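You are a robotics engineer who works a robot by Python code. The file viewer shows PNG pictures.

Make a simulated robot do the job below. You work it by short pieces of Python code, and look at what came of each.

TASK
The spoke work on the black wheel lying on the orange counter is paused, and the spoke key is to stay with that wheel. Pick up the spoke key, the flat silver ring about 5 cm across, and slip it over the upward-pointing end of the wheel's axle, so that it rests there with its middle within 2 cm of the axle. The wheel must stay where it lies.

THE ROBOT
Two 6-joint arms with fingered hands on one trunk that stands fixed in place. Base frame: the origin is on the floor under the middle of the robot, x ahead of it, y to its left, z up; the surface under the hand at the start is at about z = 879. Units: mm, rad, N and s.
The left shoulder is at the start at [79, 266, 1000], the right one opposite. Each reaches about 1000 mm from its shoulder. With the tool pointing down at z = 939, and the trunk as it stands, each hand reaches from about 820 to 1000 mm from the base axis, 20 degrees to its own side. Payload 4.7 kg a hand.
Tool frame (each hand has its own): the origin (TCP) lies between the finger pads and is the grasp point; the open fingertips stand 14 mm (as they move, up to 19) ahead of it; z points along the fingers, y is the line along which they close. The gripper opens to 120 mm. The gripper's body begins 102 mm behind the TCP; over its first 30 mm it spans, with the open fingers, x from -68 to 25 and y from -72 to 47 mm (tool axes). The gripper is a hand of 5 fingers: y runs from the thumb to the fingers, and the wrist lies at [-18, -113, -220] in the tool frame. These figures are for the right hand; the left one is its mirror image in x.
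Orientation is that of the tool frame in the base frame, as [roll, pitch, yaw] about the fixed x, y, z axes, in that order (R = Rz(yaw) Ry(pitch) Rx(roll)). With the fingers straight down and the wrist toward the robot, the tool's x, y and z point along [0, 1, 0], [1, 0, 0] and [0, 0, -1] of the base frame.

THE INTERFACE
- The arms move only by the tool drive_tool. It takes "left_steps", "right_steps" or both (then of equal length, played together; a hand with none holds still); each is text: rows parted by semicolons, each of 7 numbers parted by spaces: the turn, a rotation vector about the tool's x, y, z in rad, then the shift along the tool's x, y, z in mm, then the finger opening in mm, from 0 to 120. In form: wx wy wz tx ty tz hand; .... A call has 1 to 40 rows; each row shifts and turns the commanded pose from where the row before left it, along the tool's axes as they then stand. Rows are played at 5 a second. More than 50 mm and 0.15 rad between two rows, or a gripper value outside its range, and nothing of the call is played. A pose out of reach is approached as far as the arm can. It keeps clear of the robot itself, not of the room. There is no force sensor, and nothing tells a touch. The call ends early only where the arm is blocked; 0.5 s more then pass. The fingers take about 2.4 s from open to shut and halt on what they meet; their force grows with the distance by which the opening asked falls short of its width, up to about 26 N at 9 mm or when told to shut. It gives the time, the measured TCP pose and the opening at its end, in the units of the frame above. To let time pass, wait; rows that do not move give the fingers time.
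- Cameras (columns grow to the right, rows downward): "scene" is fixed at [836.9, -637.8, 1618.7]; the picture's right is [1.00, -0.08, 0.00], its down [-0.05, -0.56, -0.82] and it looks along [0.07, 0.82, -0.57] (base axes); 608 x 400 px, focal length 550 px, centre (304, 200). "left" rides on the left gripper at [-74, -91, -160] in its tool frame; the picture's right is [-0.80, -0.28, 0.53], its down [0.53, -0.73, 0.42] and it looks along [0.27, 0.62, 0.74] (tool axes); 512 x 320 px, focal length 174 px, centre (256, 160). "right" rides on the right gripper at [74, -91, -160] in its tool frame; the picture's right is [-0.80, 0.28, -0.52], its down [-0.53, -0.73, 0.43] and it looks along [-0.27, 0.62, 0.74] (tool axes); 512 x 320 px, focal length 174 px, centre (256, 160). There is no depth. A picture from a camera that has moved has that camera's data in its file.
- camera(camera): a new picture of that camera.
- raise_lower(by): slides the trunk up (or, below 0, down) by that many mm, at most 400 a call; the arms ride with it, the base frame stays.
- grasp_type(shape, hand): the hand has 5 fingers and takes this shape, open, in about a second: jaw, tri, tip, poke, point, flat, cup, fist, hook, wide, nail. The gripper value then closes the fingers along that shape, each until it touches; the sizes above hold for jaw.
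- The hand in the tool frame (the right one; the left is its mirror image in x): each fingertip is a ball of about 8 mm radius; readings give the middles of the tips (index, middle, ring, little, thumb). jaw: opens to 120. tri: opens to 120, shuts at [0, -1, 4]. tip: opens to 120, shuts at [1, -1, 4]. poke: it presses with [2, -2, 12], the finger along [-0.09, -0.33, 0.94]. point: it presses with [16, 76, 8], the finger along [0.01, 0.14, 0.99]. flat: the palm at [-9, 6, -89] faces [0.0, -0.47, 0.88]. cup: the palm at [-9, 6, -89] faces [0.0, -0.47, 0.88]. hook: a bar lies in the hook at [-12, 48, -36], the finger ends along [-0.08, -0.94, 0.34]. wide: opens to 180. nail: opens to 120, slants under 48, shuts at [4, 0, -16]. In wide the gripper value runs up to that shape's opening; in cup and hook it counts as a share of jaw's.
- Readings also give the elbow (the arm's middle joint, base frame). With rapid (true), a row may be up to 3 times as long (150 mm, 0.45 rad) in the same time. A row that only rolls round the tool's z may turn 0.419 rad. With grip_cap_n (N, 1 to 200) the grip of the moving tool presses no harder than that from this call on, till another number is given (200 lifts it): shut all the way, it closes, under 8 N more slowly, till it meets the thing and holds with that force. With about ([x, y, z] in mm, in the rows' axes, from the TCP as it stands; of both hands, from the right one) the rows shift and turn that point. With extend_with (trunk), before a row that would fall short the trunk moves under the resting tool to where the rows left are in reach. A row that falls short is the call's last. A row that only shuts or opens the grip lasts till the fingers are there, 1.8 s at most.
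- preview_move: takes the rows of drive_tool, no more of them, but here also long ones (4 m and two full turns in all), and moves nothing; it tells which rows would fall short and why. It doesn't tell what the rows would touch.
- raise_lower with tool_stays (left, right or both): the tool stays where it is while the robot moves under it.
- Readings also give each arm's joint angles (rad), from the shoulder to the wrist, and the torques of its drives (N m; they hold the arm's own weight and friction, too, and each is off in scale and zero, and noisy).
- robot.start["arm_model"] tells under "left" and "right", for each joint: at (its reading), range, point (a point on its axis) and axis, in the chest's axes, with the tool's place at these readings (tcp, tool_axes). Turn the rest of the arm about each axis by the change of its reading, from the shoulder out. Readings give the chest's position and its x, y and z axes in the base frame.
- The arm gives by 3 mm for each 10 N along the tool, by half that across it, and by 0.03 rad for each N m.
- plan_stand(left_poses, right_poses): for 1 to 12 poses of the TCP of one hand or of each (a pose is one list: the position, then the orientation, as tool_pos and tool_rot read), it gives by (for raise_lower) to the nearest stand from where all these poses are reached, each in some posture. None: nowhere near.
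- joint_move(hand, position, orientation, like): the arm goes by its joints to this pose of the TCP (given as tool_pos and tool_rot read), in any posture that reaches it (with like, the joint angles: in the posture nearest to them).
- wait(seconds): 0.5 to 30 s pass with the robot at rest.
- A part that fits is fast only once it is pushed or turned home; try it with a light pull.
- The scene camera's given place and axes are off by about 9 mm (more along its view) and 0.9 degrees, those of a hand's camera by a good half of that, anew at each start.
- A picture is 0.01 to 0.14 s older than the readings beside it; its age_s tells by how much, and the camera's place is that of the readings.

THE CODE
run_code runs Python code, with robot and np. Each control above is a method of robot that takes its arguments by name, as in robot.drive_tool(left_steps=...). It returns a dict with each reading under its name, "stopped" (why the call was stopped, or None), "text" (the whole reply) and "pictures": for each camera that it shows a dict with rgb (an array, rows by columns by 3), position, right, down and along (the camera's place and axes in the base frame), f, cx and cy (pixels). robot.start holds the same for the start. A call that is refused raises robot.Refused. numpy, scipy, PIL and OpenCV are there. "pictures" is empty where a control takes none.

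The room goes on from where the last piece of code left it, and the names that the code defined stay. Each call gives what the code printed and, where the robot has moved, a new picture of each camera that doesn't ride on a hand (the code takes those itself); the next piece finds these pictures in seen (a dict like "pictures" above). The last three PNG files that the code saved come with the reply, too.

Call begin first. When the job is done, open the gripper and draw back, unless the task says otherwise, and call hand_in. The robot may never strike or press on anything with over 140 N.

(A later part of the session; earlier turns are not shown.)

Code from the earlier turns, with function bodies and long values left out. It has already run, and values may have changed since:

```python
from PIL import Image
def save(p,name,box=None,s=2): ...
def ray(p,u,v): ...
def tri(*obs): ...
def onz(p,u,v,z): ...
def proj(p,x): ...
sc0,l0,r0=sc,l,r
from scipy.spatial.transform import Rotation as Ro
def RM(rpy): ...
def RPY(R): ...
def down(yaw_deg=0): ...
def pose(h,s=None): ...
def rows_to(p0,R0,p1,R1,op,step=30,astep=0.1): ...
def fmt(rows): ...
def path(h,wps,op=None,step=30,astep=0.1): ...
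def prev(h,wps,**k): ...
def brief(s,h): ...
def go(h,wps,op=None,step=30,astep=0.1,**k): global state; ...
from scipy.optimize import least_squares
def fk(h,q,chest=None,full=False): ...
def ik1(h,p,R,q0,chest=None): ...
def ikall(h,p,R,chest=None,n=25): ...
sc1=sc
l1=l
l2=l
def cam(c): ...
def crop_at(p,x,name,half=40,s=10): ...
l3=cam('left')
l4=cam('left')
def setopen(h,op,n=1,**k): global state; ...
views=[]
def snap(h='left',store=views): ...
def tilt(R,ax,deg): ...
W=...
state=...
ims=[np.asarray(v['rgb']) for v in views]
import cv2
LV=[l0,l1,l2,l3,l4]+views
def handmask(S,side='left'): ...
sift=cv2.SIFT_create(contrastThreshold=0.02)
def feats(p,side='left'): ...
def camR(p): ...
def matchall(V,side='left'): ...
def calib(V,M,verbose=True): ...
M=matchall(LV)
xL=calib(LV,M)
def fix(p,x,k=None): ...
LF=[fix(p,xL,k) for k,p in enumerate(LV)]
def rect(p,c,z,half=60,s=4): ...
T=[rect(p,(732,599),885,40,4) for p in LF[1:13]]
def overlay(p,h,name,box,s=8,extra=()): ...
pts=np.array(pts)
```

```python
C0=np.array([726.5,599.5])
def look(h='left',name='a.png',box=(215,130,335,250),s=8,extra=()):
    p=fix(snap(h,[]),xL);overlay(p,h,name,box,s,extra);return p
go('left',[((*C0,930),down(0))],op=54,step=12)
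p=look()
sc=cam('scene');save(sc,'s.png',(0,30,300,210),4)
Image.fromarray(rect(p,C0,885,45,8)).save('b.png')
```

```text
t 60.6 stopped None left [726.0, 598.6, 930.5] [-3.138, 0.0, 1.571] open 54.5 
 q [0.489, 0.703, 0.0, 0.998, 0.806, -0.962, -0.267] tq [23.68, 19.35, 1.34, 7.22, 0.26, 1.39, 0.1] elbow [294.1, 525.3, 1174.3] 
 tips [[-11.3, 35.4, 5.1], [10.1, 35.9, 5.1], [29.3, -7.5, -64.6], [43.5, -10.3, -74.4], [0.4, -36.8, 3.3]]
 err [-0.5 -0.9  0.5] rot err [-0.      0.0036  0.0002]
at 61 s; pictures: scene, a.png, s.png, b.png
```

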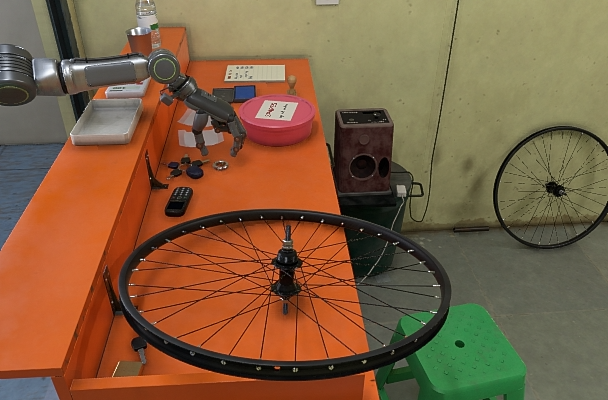

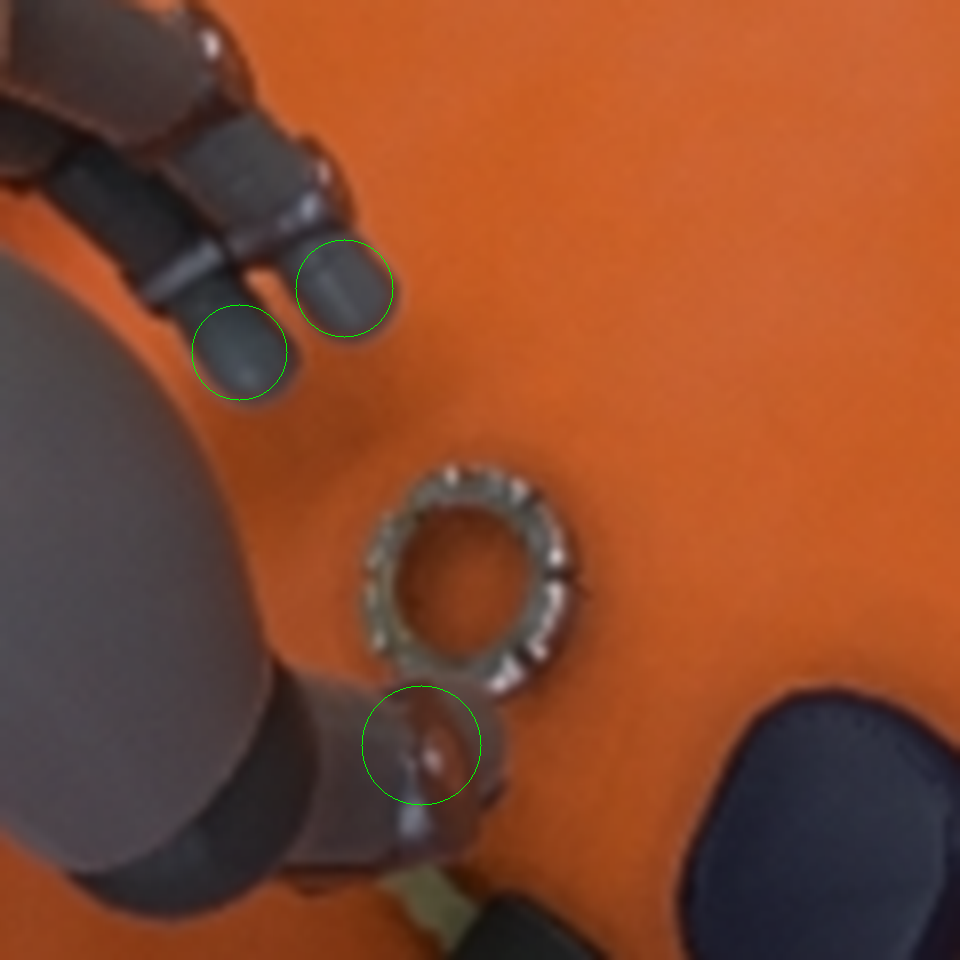

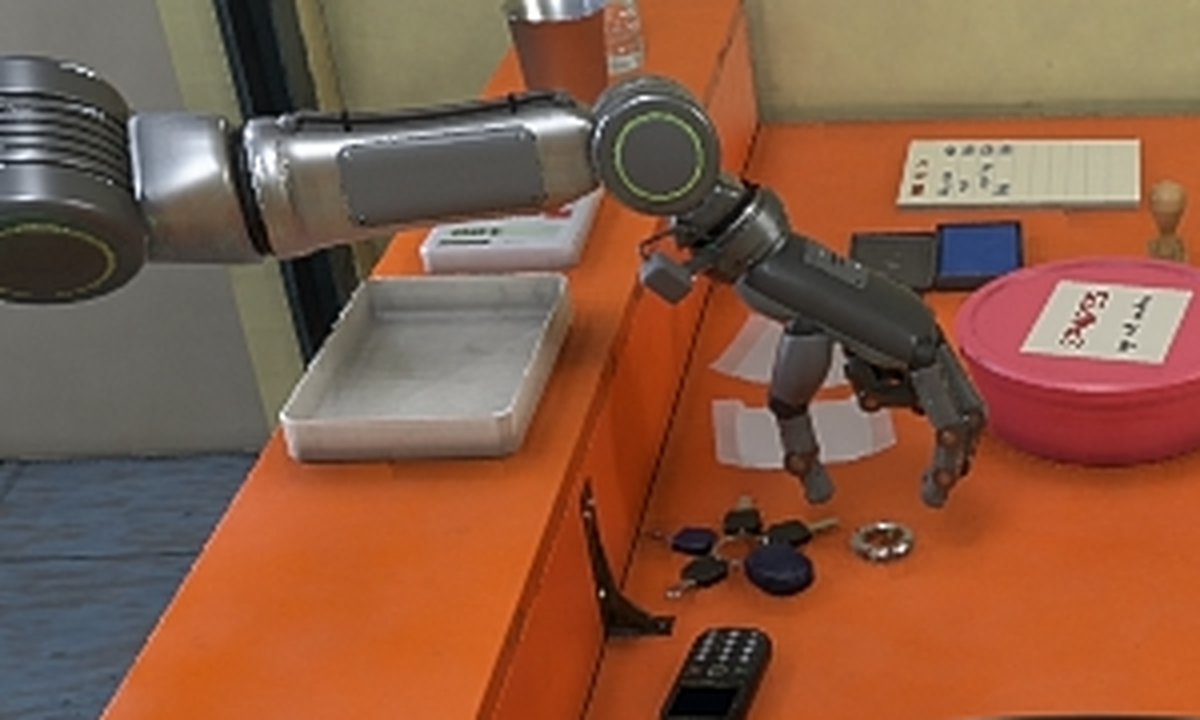

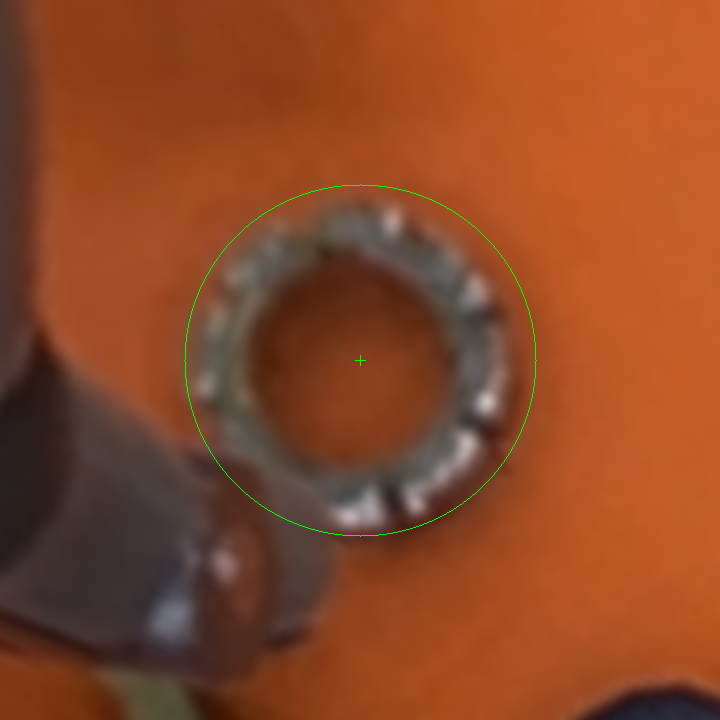

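```python
C0=np.array([726.5,600.2])
go('left',[((*C0,902),down(0))],step=7)
for z in (898,895,893,891.5):
    go('left',[((*C0,z),down(0))],step=2)
p=look()
sc=cam('scene');save(sc,'s.png',(180,125,260,185),14)
```

```text
t 62.1 stopped None left [727.1, 599.7, 901.0] [-3.138, 0.0, 1.571] open 54.5 
 q [0.501, 0.677, 0.0, 0.906, 0.822, -0.895, -0.33] tq [23.49, 18.17, 1.03, 7.0, 0.25, 1.36, 0.05] elbow [302.2, 514.6, 1168.7] 
 tips [[-11.3, 35.4, 5.1], [10.1, 35.9, 5.1], [29.3, -7.5, -64.6], [43.5, -10.3, -74.4], [0.4, -36.8, 3.3]]
 err [ 0.6 -0.5 -1. ] rot err [-0.      0.0036  0.0002]
t 62.7 stopped None left [725.3, 601.4, 899.4] [-3.138, 0.0, 1.573] open 54.5 
 q [0.501, 0.675, 0.0, 0.897, 0.824, -0.888, -0.339] tq [23.83, 18.08, 1.1, 7.23, 0.38, 1.39, 0.05] elbow [298.7, 514.9, 1169.7] 
 tips [[-11.3, 35.4, 5.1], [10.1, 35.9, 5.1], [29.3, -7.5, -64.6], [43.5, -10.3, -74.4], [0.4, -36.8, 3.3]]
 err [-1.2  1.2  1.4] rot err [-0.      0.0036  0.0022]
t 63.5 stopped None left [725.6, 600.1, 894.7] [-3.138, 0.0, 1.571] open 54.5 
 q [0.503, 0.672, 0.0, 0.885, 0.826, -0.881, -0.346] tq [23.96, 18.04, 1.15, 7.07, 0.28, 1.34, 0.15] elbow [303.1, 512.4, 1170.6] 
 tips [[-11.3, 35.4, 5.1], [10.1, 35.9, 5.1], [29.3, -7.5, -64.6], [43.5, -10.3, -74.4], [0.4, -36.8, 3.3]]
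 err [-0.9 -0.1 -0.3] rot err [-0.      0.0036  0.0002]
t 63.9 stopped None left [726.1, 600.6, 893.1] [-3.14, 0.0, 1.571] open 54.5 
 q [0.503, 0.672, 0.0, 0.88, 0.827, -0.876, -0.351] tq [23.77, 17.75, 0.98, 6.53, 0.4, 1.21, 0.05] elbow [298.9, 510.8, 1166.6] 
 tips [[-11.3, 35.4, 5.1], [10.1, 35.9, 5.1], [29.3, -7.5, -64.6], [43.5, -10.3, -74.4], [0.4, -36.8, 3.3]]
 err [-0.4  0.4  0.1] rot err [-0.      0.0016  0.0002]
t 64.3 stopped None left [726.5, 600.4, 892.7] [3.141, -0.002, 1.573] open 54.5 
 q [0.504, 0.67, 0.0, 0.876, 0.827, -0.873, -0.353] tq [23.06, 16.28, 1.07, 6.4, 0.27, 0.96, -0.02] elbow [298.9, 510.8, 1166.6] 
 tips [[-10.2, 35.5, 5.2], [10.2, 35.5, 4.5], [29.3, -7.5, -64.6], [43.5, -10.3, -74.4], [0.4, -36.8, 3.3]]
 err [0.  0.2 1.2] rot err [ 0.002  -0.0006  0.0022]
at 64 s; pictures: scene, a.png, s.png
```

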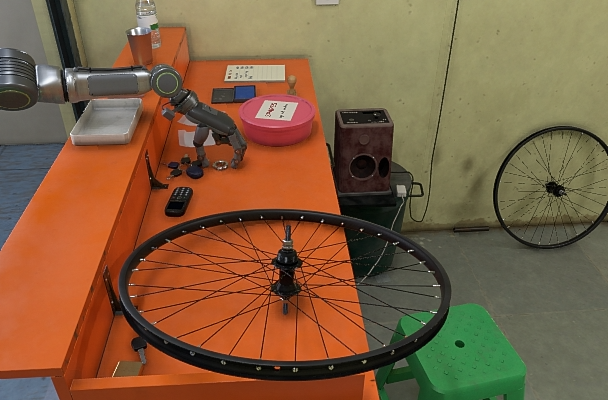

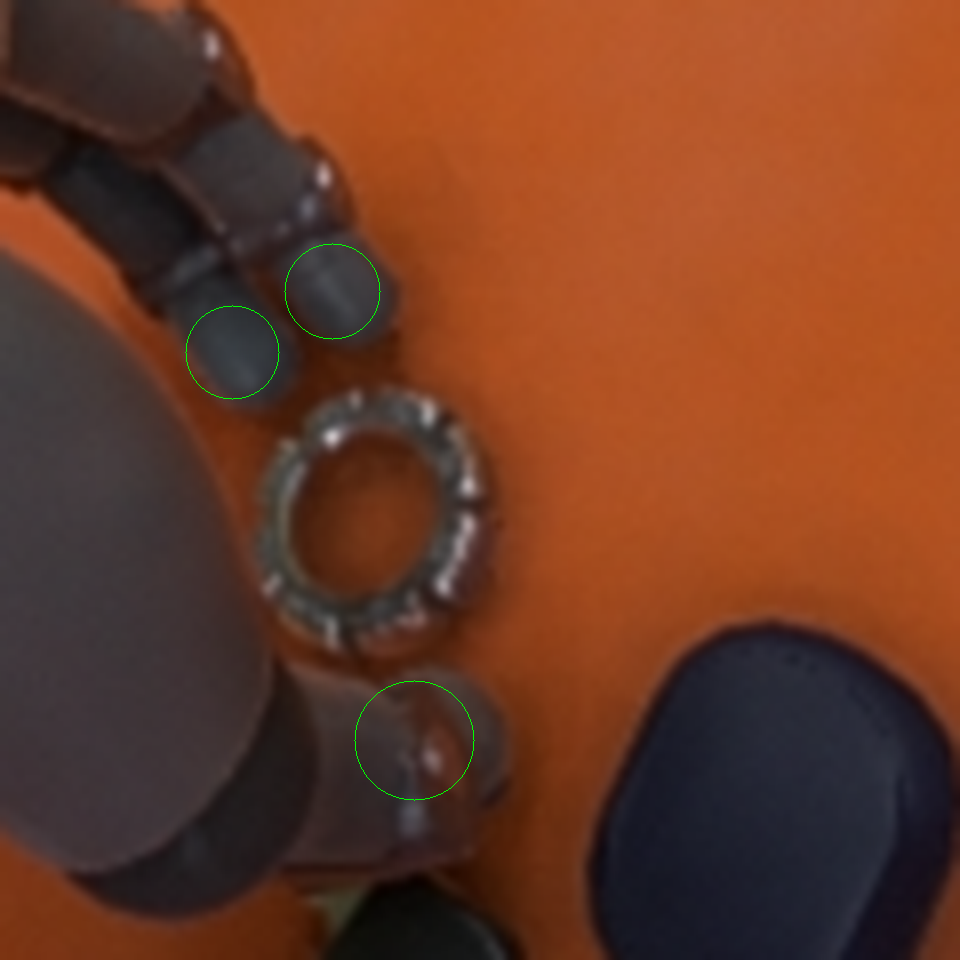

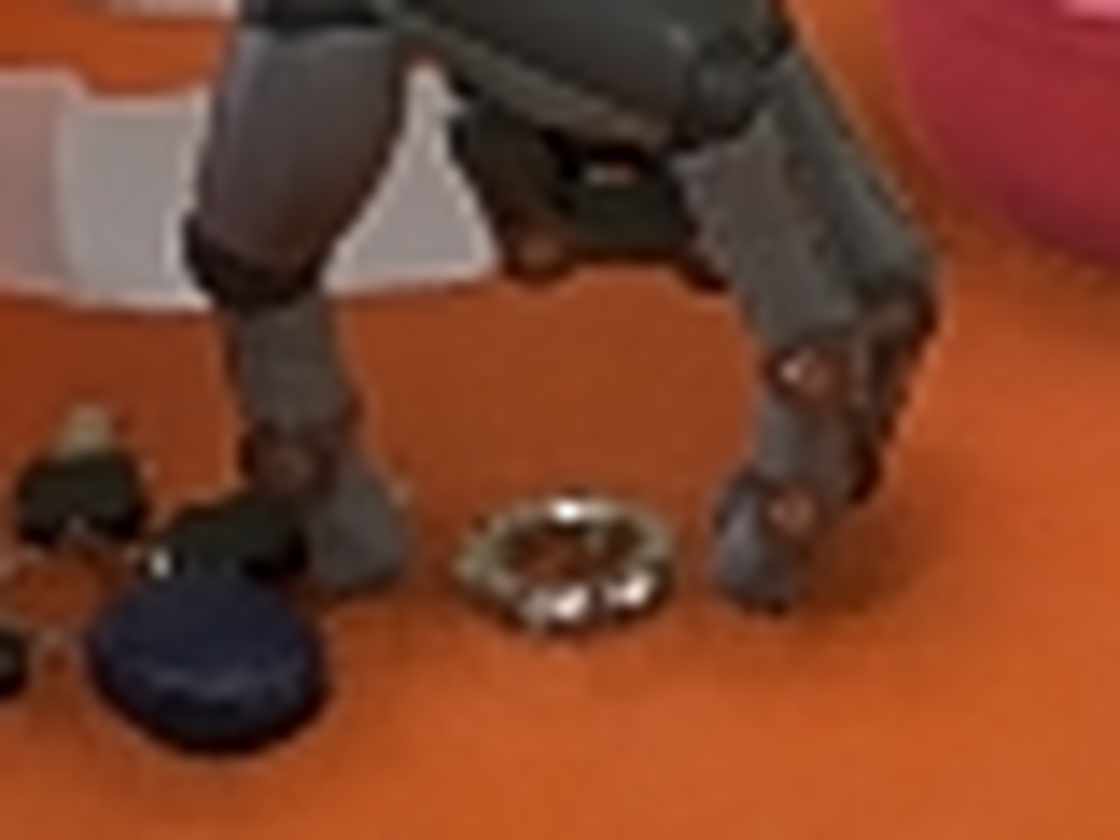

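```python
setopen('left',46,2,grip_cap_n=8)
setopen('left',20,5,grip_cap_n=8)
brief(state,'left')
p=look()
sc=cam('scene');save(sc,'s.png',(180,125,260,185),14)
```

```text
46 -> 46.0 [[-11.4, 30.4, 4.6], [9.3, 31.3, 5.3], [30.3, -8.5, -66.3], [43.1, -10.0, -75.5], [-0.4, -33.6, 3.2]] None
20 -> 33.1 [[-11.2, 23.1, 5.3], [11.7, 24.3, 5.8], [29.7, -8.4, -74.2], [43.3, -8.6, -81.0], [-0.2, -29.4, 4.1]] None
t 67.2 stopped None left [725.9, 599.1, 893.8] [-3.138, 0.0, 1.573] open 33.1 
 q [0.506, 0.668, 0.0, 0.873, 0.827, -0.876, -0.353] tq [21.56, 17.53, 1.19, 5.83, 0.09, 0.94, -0.04] elbow [303.1, 510.3, 1170.9] 
 tips [[-11.2, 23.1, 5.3], [11.7, 24.3, 5.8], [29.7, -8.4, -74.2], [43.3, -8.6, -81.0], [-0.2, -29.4, 4.1]]
at 67 s; pictures: scene, a.png, s.png
```

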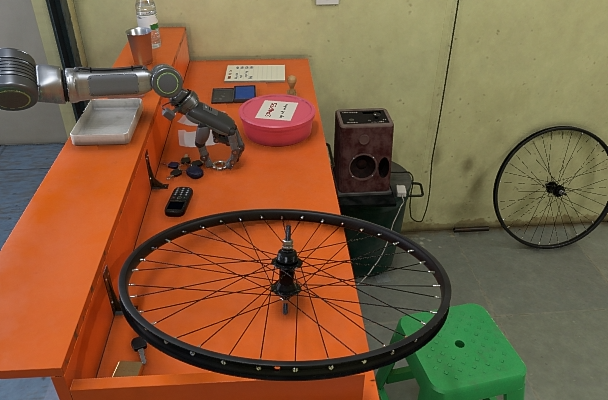

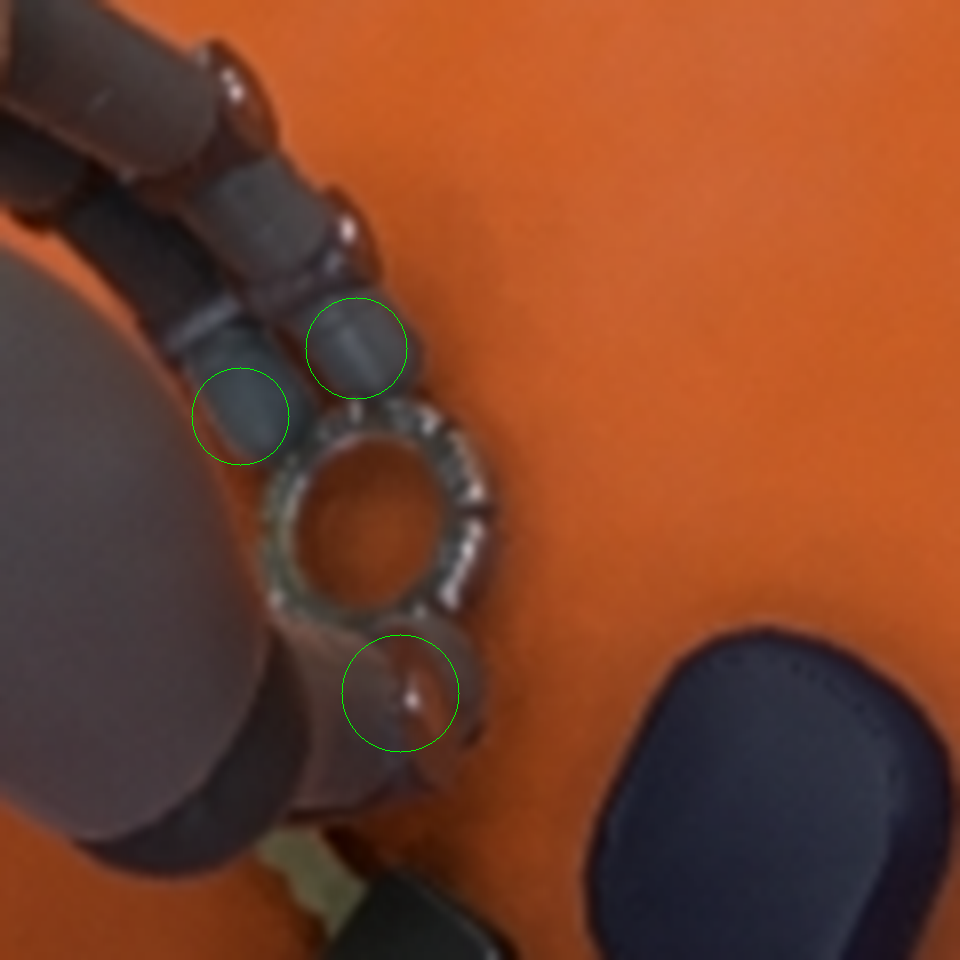

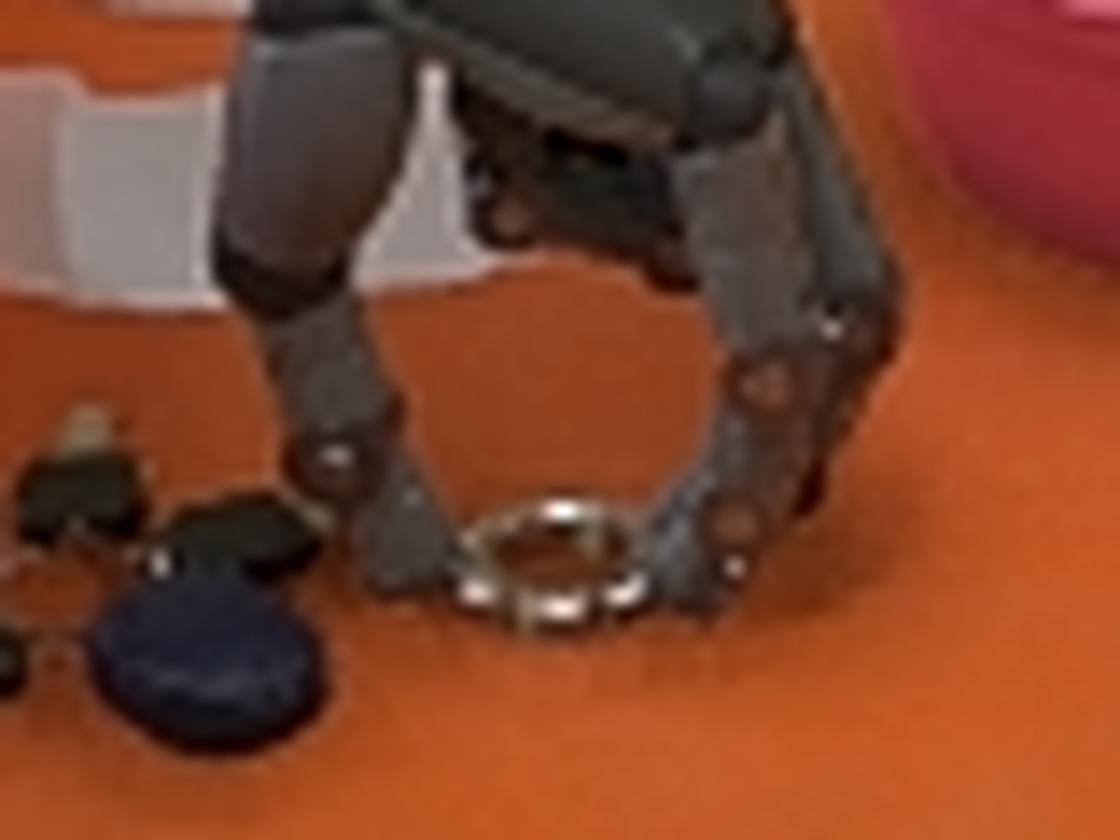

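```python
go('left',[((*C0,900),down(0))],step=3)
go('left',[((*C0,918),down(0))],step=6)
state=robot.wait(seconds=1);brief(state,'left')
p=look()
sc=cam('scene');save(sc,'s.png',(180,125,260,185),14)
```

```text
t 68.3 stopped None left [725.9, 600.6, 900.2] [-3.138, 0.0, 1.573] open 32.5 
 q [0.499, 0.675, 0.0, 0.902, 0.82, -0.892, -0.333] tq [24.86, 19.39, 1.02, 7.39, 0.45, 1.2, 0.0] elbow [300.4, 514.2, 1168.7] 
 tips [[-11.2, 23.1, 5.3], [10.4, 23.8, 5.2], [29.8, -5.6, -78.5], [43.9, -6.1, -83.5], [0.1, -27.6, 4.1]]
 err [-0.6  0.4  0.2] rot err [-0.      0.0036  0.0022]
t 69.2 stopped None left [725.2, 599.5, 917.4] [-3.138, -0.002, 1.571] open 32.5 
 q [0.492, 0.695, 0.0, 0.963, 0.812, -0.934, -0.291] tq [24.06, 18.96, 1.15, 7.43, 0.39, 1.24, 0.1] elbow [293.8, 519.9, 1171.6] 
 tips [[-11.2, 23.1, 5.3], [10.4, 23.8, 5.2], [29.8, -5.6, -78.5], [43.9, -6.1, -83.5], [0.1, -27.6, 4.1]]
 err [-1.3 -0.7 -0.6] rot err [0.002  0.0036 0.0002]
t 70.2 stopped None left [725.1, 599.5, 917.3] [-3.138, 0.0, 1.573] open 32.5 
 q [0.492, 0.695, 0.0, 0.962, 0.812, -0.935, -0.291] tq [24.46, 18.44, 1.23, 7.13, 0.33, 1.3, 0.09] elbow [295.6, 519.1, 1172.5] 
 tips [[-11.2, 23.1, 5.3], [10.4, 23.8, 5.2], [29.8, -5.6, -78.5], [43.9, -6.1, -83.5], [0.1, -27.6, 4.1]]
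at 70 s; pictures: scene, a.png, s.png
```

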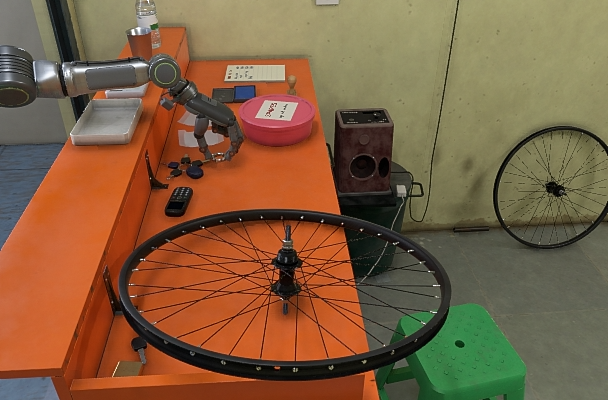

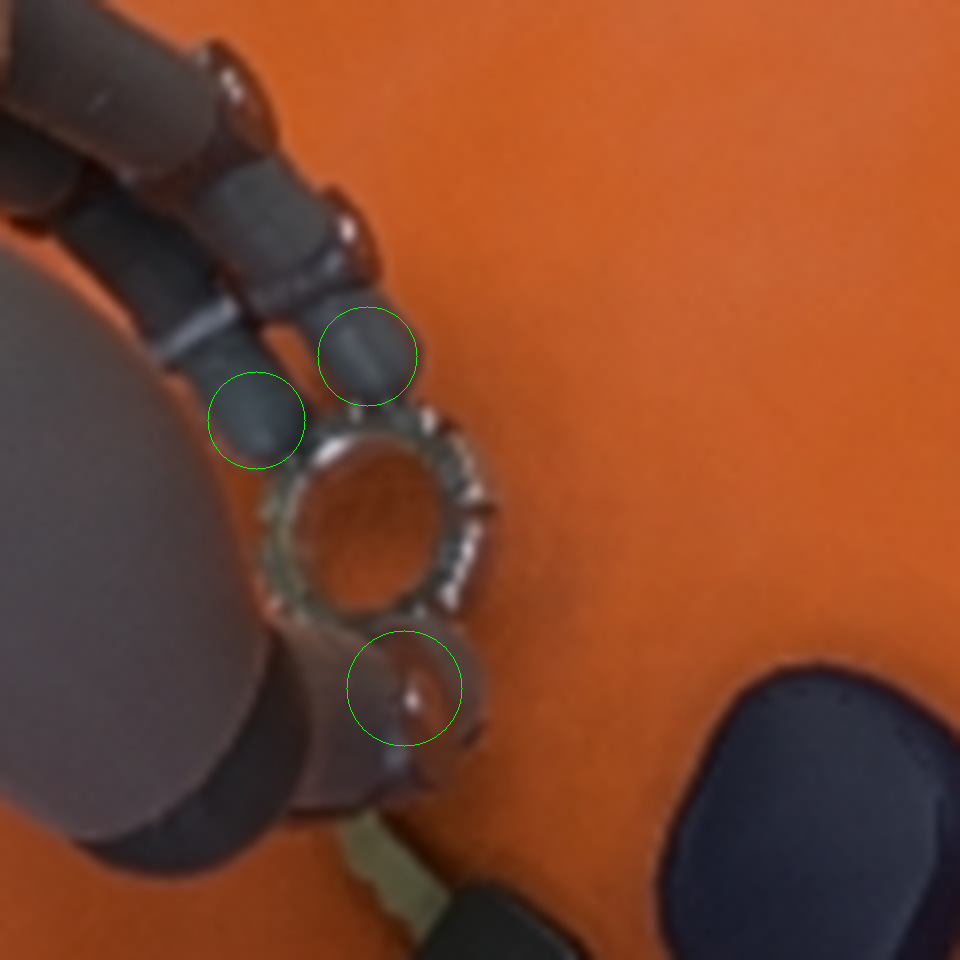

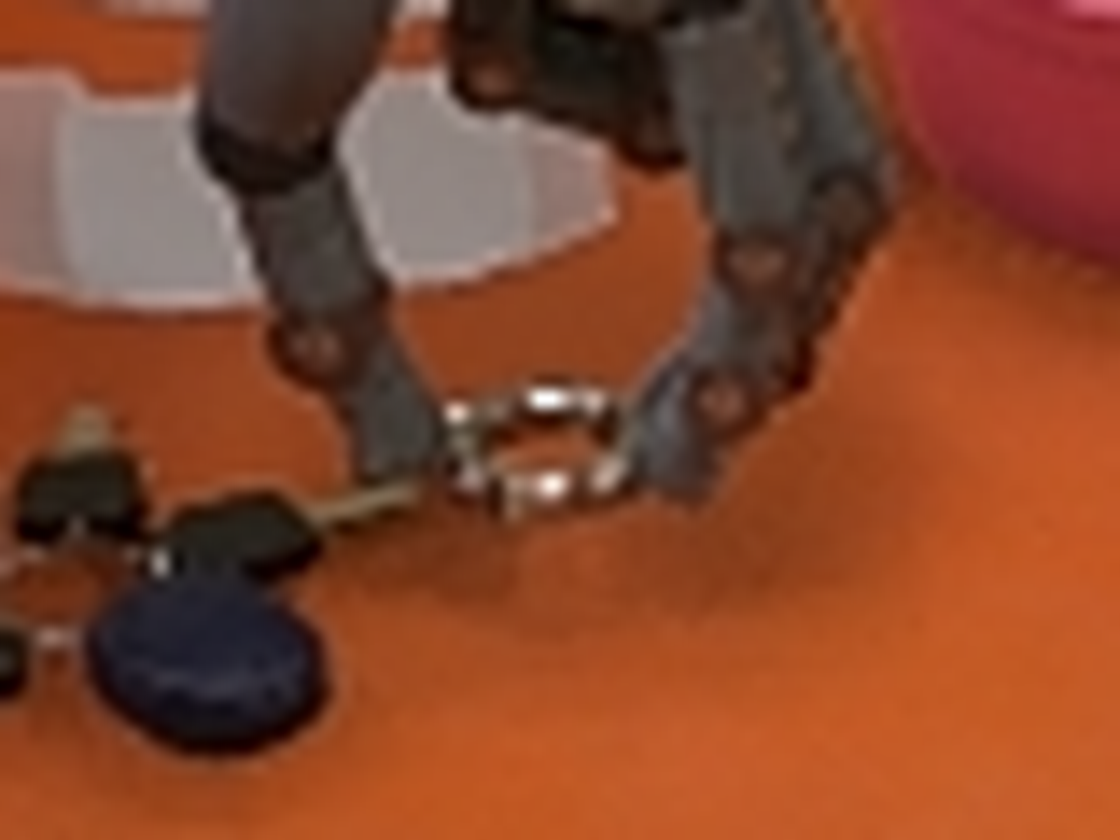

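```python
hold0=p
go('left',[((*C0,1130),down(0))],step=14)
p=look(name=None)
AV=[]
go('left',[((800,300,1130),down(0))],step=16)
state=robot.wait(seconds=0.5);snap('left',AV)
go('left',[((840,180,1125),down(0))],step=14)
state=robot.wait(seconds=0.5);snap('left',AV)
save(AV[0],'a.png',s=2.5);save(AV[1],'b.png',s=2.5)
```

```text
t 73.9 stopped None left [726.4, 599.6, 1130.7] [-3.138, 0.0, 1.573] open 31.3 
 q [0.569, 0.909, 0.0, 1.33, 0.88, -1.316, -0.024] tq [25.02, 20.68, 0.87, 5.72, 0.17, 1.26, 0.03] elbow [298.6, 579.9, 1251.6] 
 tips [[-9.9, 23.1, 4.7], [10.4, 23.8, 5.2], [29.8, -5.6, -78.5], [43.9, -6.1, -83.5], [1.6, -28.0, 3.8]]
 err [-0.1 -0.6  0.7] rot err [-0.      0.0036  0.0022]
t 78.5 stopped None left [798.6, 299.3, 1128.7] [-3.138, -0.002, 1.573] open 22.0 
 q [0.771, 0.344, 0.0, 1.487, 0.281, -1.59, 0.187] tq [29.66, 9.3, 1.05, 7.45, -0.15, 1.38, 0.06] elbow [408.3, 367.7, 1181.0] 
 tips [[-9.9, 17.6, 3.9], [10.1, 17.8, 4.5], [29.9, -7.8, -66.1], [43.6, -10.2, -73.5], [0.1, -20.0, 3.4]]
 err [-1.4 -0.7 -1.3] rot err [0.002  0.0036 0.0022]
t 81.5 stopped None left [840.4, 179.5, 1125.0] [-3.137, -0.001, 1.573] open 22.0 
 q [0.901, 0.129, 0.0, 1.29, 0.072, -1.515, 0.22] tq [32.51, 5.19, 1.12, 8.39, -0.37, 1.43, 0.11] elbow [437.5, 264.5, 1202.8] 
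 tips [[-9.9, 17.6, 3.9], [10.1, 17.8, 4.5], [29.9, -7.8, -66.1], [43.6, -10.2, -73.5], [0.1, -20.0, 3.4]]
 err [ 0.4 -0.5  0. ] rot err [0.001  0.0046 0.0022]
at 82 s; pictures: scene, a.png, b.png
```

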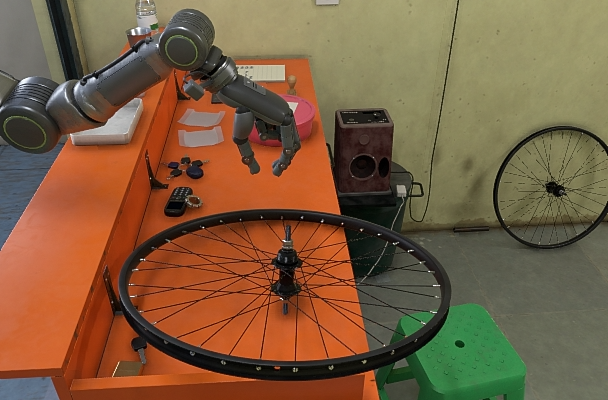

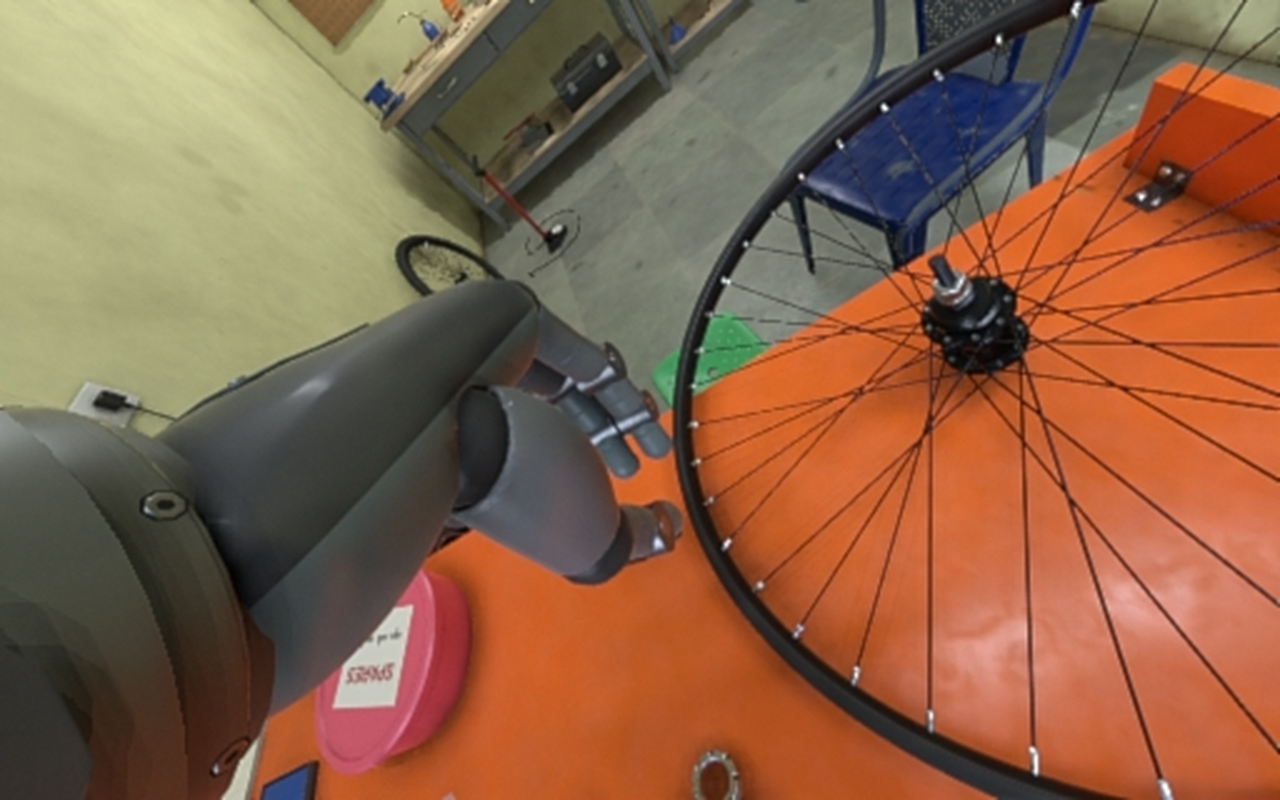

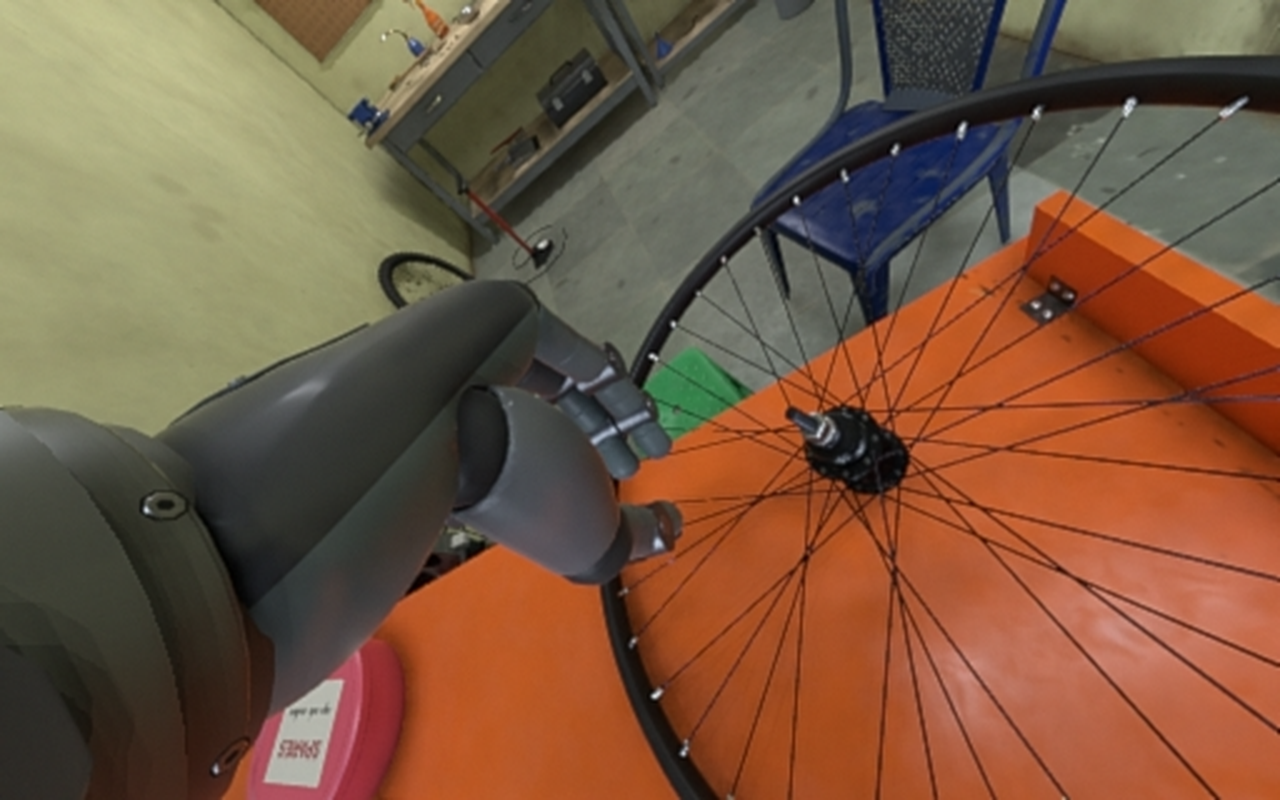

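```python
def cr(p,box,s): return np.array(Image.fromarray(np.asarray(p['rgb']).astype(np.uint8)).crop(box).resize(((box[2]-box[0])*s,(box[3]-box[1])*s),Image.LANCZOS))
Image.fromarray(np.hstack([cr(hold0,(235,160,295,230),10),cr(p,(235,160,295,230),10)])).save('a.png')
sc=cam('scene')
Image.fromarray(np.hstack([cr(sc1,(150,145,240,225),7),cr(sc,(150,145,240,225),7)])).save('b.png')
print(onz(fix(AV[0],xL),716/2.5,778/2.5,885),onz(sc,193,201.5,885))
```

```text
[673.2 425.1 885. ] [667.1 440.4 885. ]
at 82 s; pictures: a.png, b.png
```

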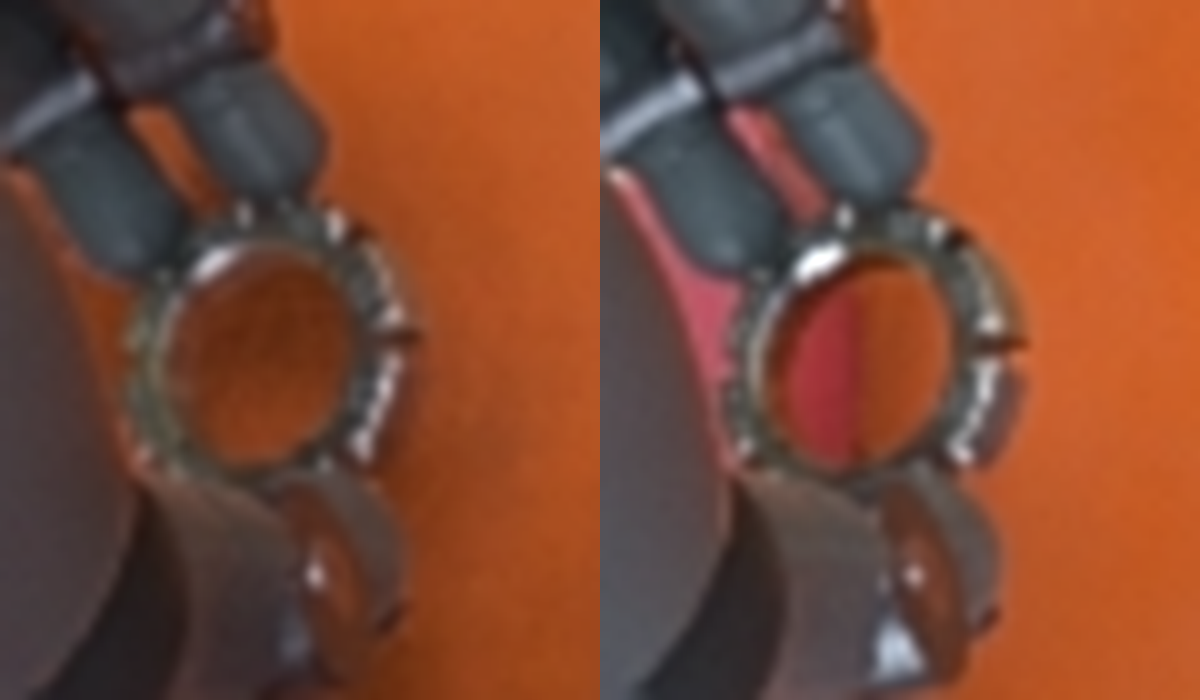

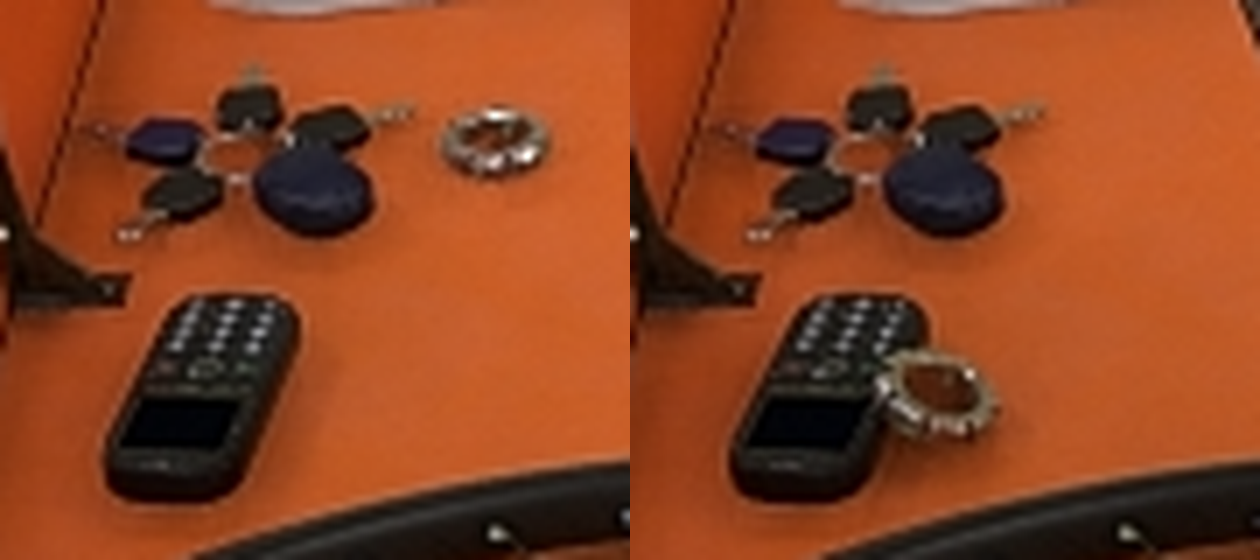

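```python
setopen('left',54,2)
for w in [((872,103,1110),down(0)),((872,103,1110),down(30)),((850,40,1110),down(0))]:
    go('left',[w],step=20,astep=0.08);state=robot.wait(seconds=0.5);snap('left',AV)
AF=[fix(v,xL) for v in AV]
T=[];BX=[]
for v in AF:
    u,w=proj(v,(870,97,1025));b=(int(u)-30,int(w)-30,int(u)+30,int(w)+30);BX.append(b);T.append(cr(v,b,8))
u,w=proj(sc,(870,97,1025));b=(int(u)-30,int(w)-30,int(u)+30,int(w)+30);BX.append(b);T.append(cr(sc1,b,8))
print(BX)
Image.fromarray(np.vstack([np.hstack(T[:3]),np.hstack(T[3:])])).save('a.png')
```

```text
54 -> 53.6 [[-10.2, 35.3, 4.2], [9.9, 35.1, 3.6], [29.9, -7.8, -66.1], [43.6, -10.2, -73.5], [-0.2, -35.5, 2.5]] None
t 85.5 stopped None left [873.8, 102.6, 1109.2] [-3.139, -0.001, 1.573] open 53.6 
 q [1.011, 0.021, 0.0, 1.031, -0.026, -1.363, 0.284] tq [34.15, 4.9, 0.98, 8.7, -0.26, 1.33, 0.02] elbow [452.8, 207.5, 1230.8] 
 tips [[-10.2, 35.3, 4.2], [9.9, 35.1, 3.6], [29.9, -7.8, -66.1], [43.6, -10.2, -73.5], [-0.2, -35.5, 2.5]]
 err [ 1.8 -0.4 -0.8] rot err [0.001  0.0026 0.0022]
t 87.9 stopped None left [873.6, 102.1, 1109.7] [3.14, -0.005, 2.094] open 53.6 
 q [1.086, -0.052, 0.0, 0.894, -0.356, -1.471, 0.819] tq [34.66, 3.52, 0.99, 8.43, -1.07, 0.87, 0.09] elbow [458.1, 169.5, 1254.3] 
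 tips [[-10.2, 35.3, 4.2], [10.1, 35.7, 4.3], [29.9, -7.8, -66.1], [43.6, -10.2, -73.5], [-0.2, -35.5, 2.5]]
 err [ 1.6 -0.9 -0.3] rot err [ 0.0051  0.0011 -0.0004]
t 90.4 stopped None left [852.2, 41.7, 1109.3] [3.142, 0.0, 1.569] open 53.6 
 q [1.007, -0.084, 0.0, 1.063, -0.127, -1.393, 0.332] tq [32.79, 2.65, 1.04, 8.83, -0.39, 1.28, 0.03] elbow [444.7, 166.6, 1225.6] 
 tips [[-10.2, 35.3, 4.2], [9.8, 35.1, 4.0], [29.9, -7.8, -66.1], [43.6, -10.2, -73.5], [-0.2, -35.5, 2.5]]
 err [ 2.2  1.7 -0.7] rot err [ 0.      0.0004 -0.0018]
[(351, 80, 411, 140), (296, 139, 356, 199), (257, 177, 317, 237), (258, 180, 318, 240), (221, 182, 281, 242), (257, 212, 317, 272)]
at 91 s; pictures: scene, a.png
```

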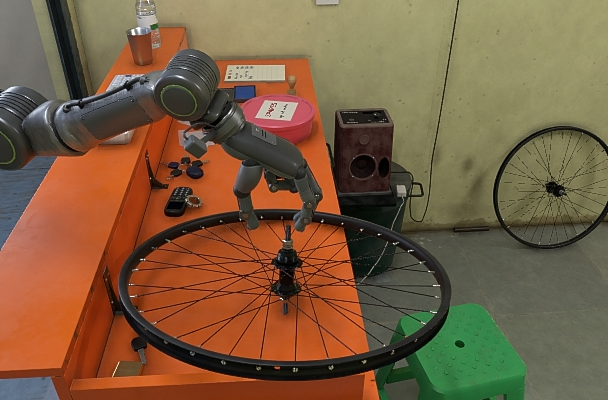

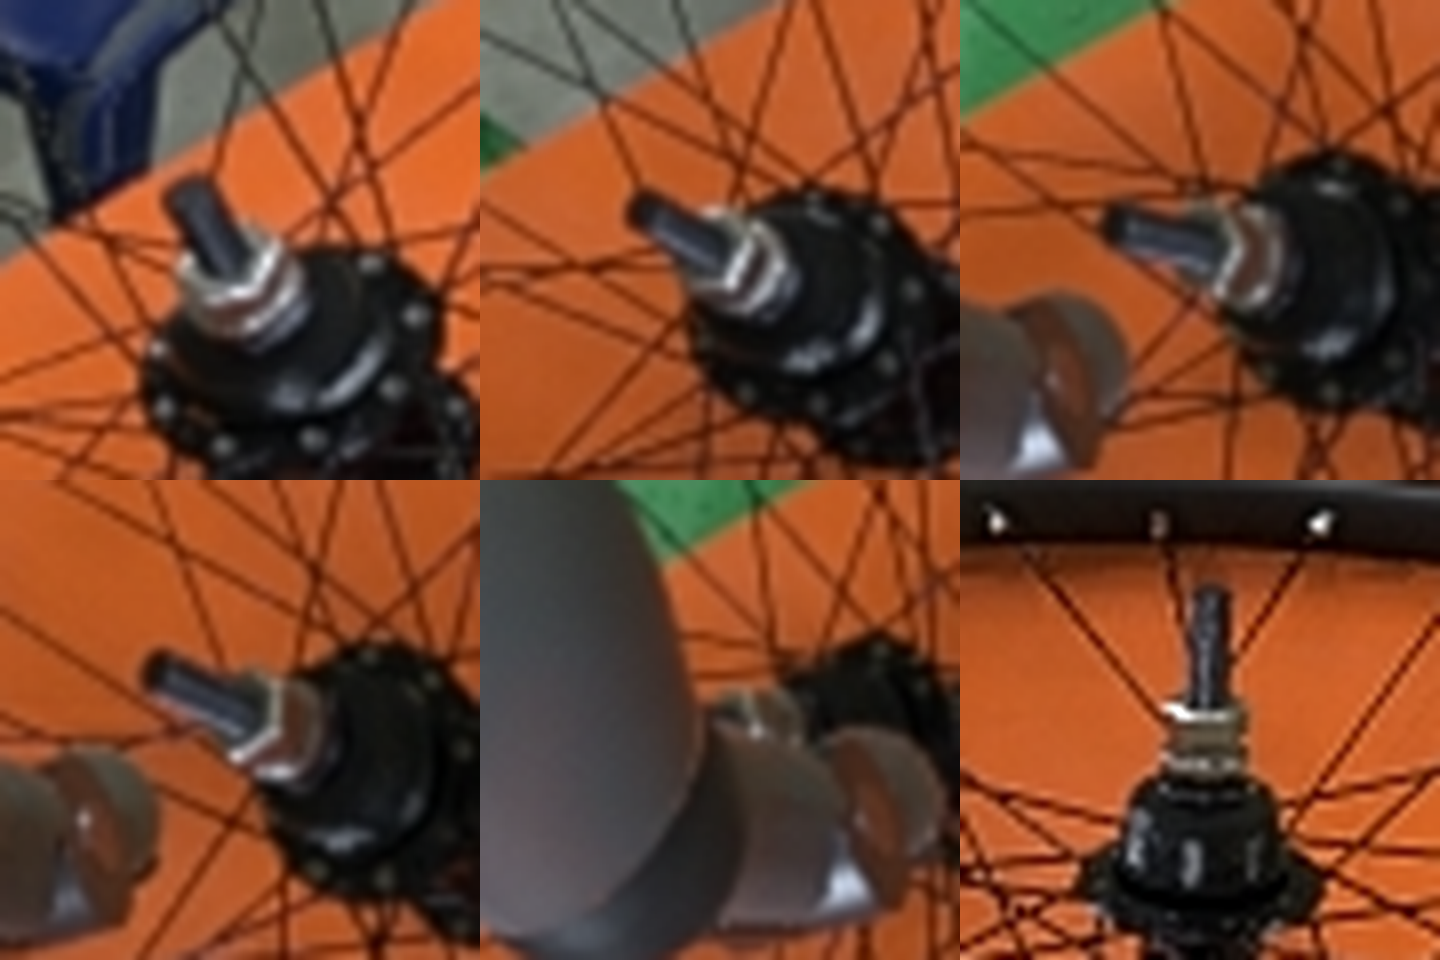

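```python
def ob(k,x,y,V=None): return ((AF+[sc1])[k],BX[k][0]+x/8,BX[k][1]+y/8)
top=[ob(0,186,195),ob(1,165,208),ob(2,160,224),ob(3,160,190)]
nut=[ob(0,225,265),ob(1,238,257),ob(2,245,247),ob(3,240,240)]
print('top',tri(*top),tri(*top,(LF[2],1152/2.5,146/2.5)),tri(*top,ob(5,251,110)))
print('nut',tri(*nut),tri(*nut,ob(5,247,225)))
RV=[]
go('left',[((800,250,1120),down(0)),((700,430,1080),down(0))],step=30)
state=robot.wait(seconds=0.5);snap('left',RV)
go('left',[((690,428,985),down(0))],step=20)
state=robot.wait(seconds=0.5);snap('left',RV)
for yaw in (45,70,90,-45,-70,-90):
    for t in (0,20):
        R=tilt(down(yaw),'y',t)
        q,e=ik1('left',np.array([678,427,897.]),R,state['left_joint angles'])
        pts=fk('left',q,full=True)[2];print(yaw,t,round(e,1),q.round(2),pts[3],pts[5])
save(RV[1],'a.png',s=2.5);crop_at(fix(RV[1],xL),(675,427,888),'b.png',35,14)
```

```text
top (array([ 874.4,  105.3, 1043.8]), [0.8, 0.6, 1.0, 1.1]) (array([ 874.6,  105.4, 1043.1]), [1.1, 0.7, 0.9, 1.1, 0.6]) (array([ 872.7,  105.4, 1048.9]), [2.1, 0.5, 2.2, 3.0, 4.1])
nut (array([ 871.2,   99.2, 1019.3]), [0.2, 0.9, 0.3, 0.8]) (array([ 870.2,   99.4, 1023.4]), [1.6, 1.8, 1.6, 1.7, 3.6])
t 94.7 stopped None left [701.6, 428.5, 1077.0] [3.142, 0.002, 1.567] open 53.6 
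 q [0.478, 0.616, 0.0, 1.702, 0.55, -1.494, 0.206] tq [23.92, 14.12, 1.17, 6.34, -0.3, 1.27, 0.1] elbow [297.1, 495.3, 1146.6] 
 tips [[-10.2, 35.3, 4.2], [9.9, 36.2, 4.1], [29.9, -7.8, -66.1], [43.6, -10.2, -73.5], [-0.2, -35.5, 2.5]]
 err [ 1.6 -1.5 -3. ] rot err [-0.002   0.0004 -0.0038]
t 97.1 stopped None left [690.2, 428.5, 981.7] [3.142, 0.002, 1.569] open 53.6 
 q [0.374, 0.529, 0.0, 1.607, 0.473, -1.314, 0.127] tq [22.32, 12.35, 0.83, 7.61, -0.24, 1.28, 0.1] elbow [260.9, 469.9, 1110.1] 
 tips [[-10.2, 35.3, 4.2], [9.9, 36.2, 4.1], [29.9, -7.8, -66.1], [43.6, -10.2, -73.5], [-0.2, -35.5, 2.5]]
 err [ 0.2  0.5 -3.3] rot err [-0.002   0.0004 -0.0018]
45 0 0.0 [ 0.36  0.29  0.    1.47 -0.19 -1.38  0.85] [ 262.  376. 1068.] [ 585.  359. 1117.]
45 20 0.0 [ 0.56  0.3   0.    1.18 -0.14 -1.61  0.71] [ 339.  367. 1113.] [ 666.  359. 1136.]
70 0 0.0 [ 0.45  0.23  0.    1.34 -0.38 -1.58  1.23] [ 298.  346. 1080.] [ 622.  327. 1117.]
70 20 0.0 [ 0.66  0.24  0.    0.98 -0.35 -1.73  1.1 ] [ 374.  336. 1134.] [ 701.  327. 1123.]
90 0 0.0 [ 0.55  0.21  0.    1.19 -0.43 -1.74  1.55] [ 334.  333. 1101.] [ 660.  314. 1117.]
90 20 0.0 [ 0.8   0.22  0.    0.69 -0.4  -1.79  1.44] [ 415.  316. 1173.] [ 737.  314. 1110.]
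-45 0 0.0 [ 0.44  0.55  0.    1.15  1.04 -1.22 -0.95] [ 286.  474. 1127.] [ 610.  520. 1117.]
-45 20 0.0 [ 0.69  0.52  0.    0.73  0.93 -1.45 -0.95] [ 376.  443. 1183.] [ 690.  520. 1127.]
-70 0 0.0 [ 0.59  0.55  0.    0.87  1.15 -1.43 -1.47] [ 340.  464. 1162.] [ 656.  540. 1117.]
-70 20 15.0 [ 0.94  0.51  0.    0.17  0.98 -1.5  -1.58] [ 446.  416. 1262.] [ 716.  533. 1120.]
-90 0 0.0 [ 0.76  0.53  0.    0.54  1.09 -1.58 -1.9 ] [ 396.  442. 1206.] [ 696.  540. 1117.]
-90 20 43.8 [ 0.95  0.5   0.    0.17  0.94 -1.65 -1.86] [ 449.  410. 1265.] [ 723.  522. 1124.]
b.png box (257, 183, 327, 253) scale 14 proj [291.8 218.3]
at 98 s; pictures: scene, a.png, b.png
```

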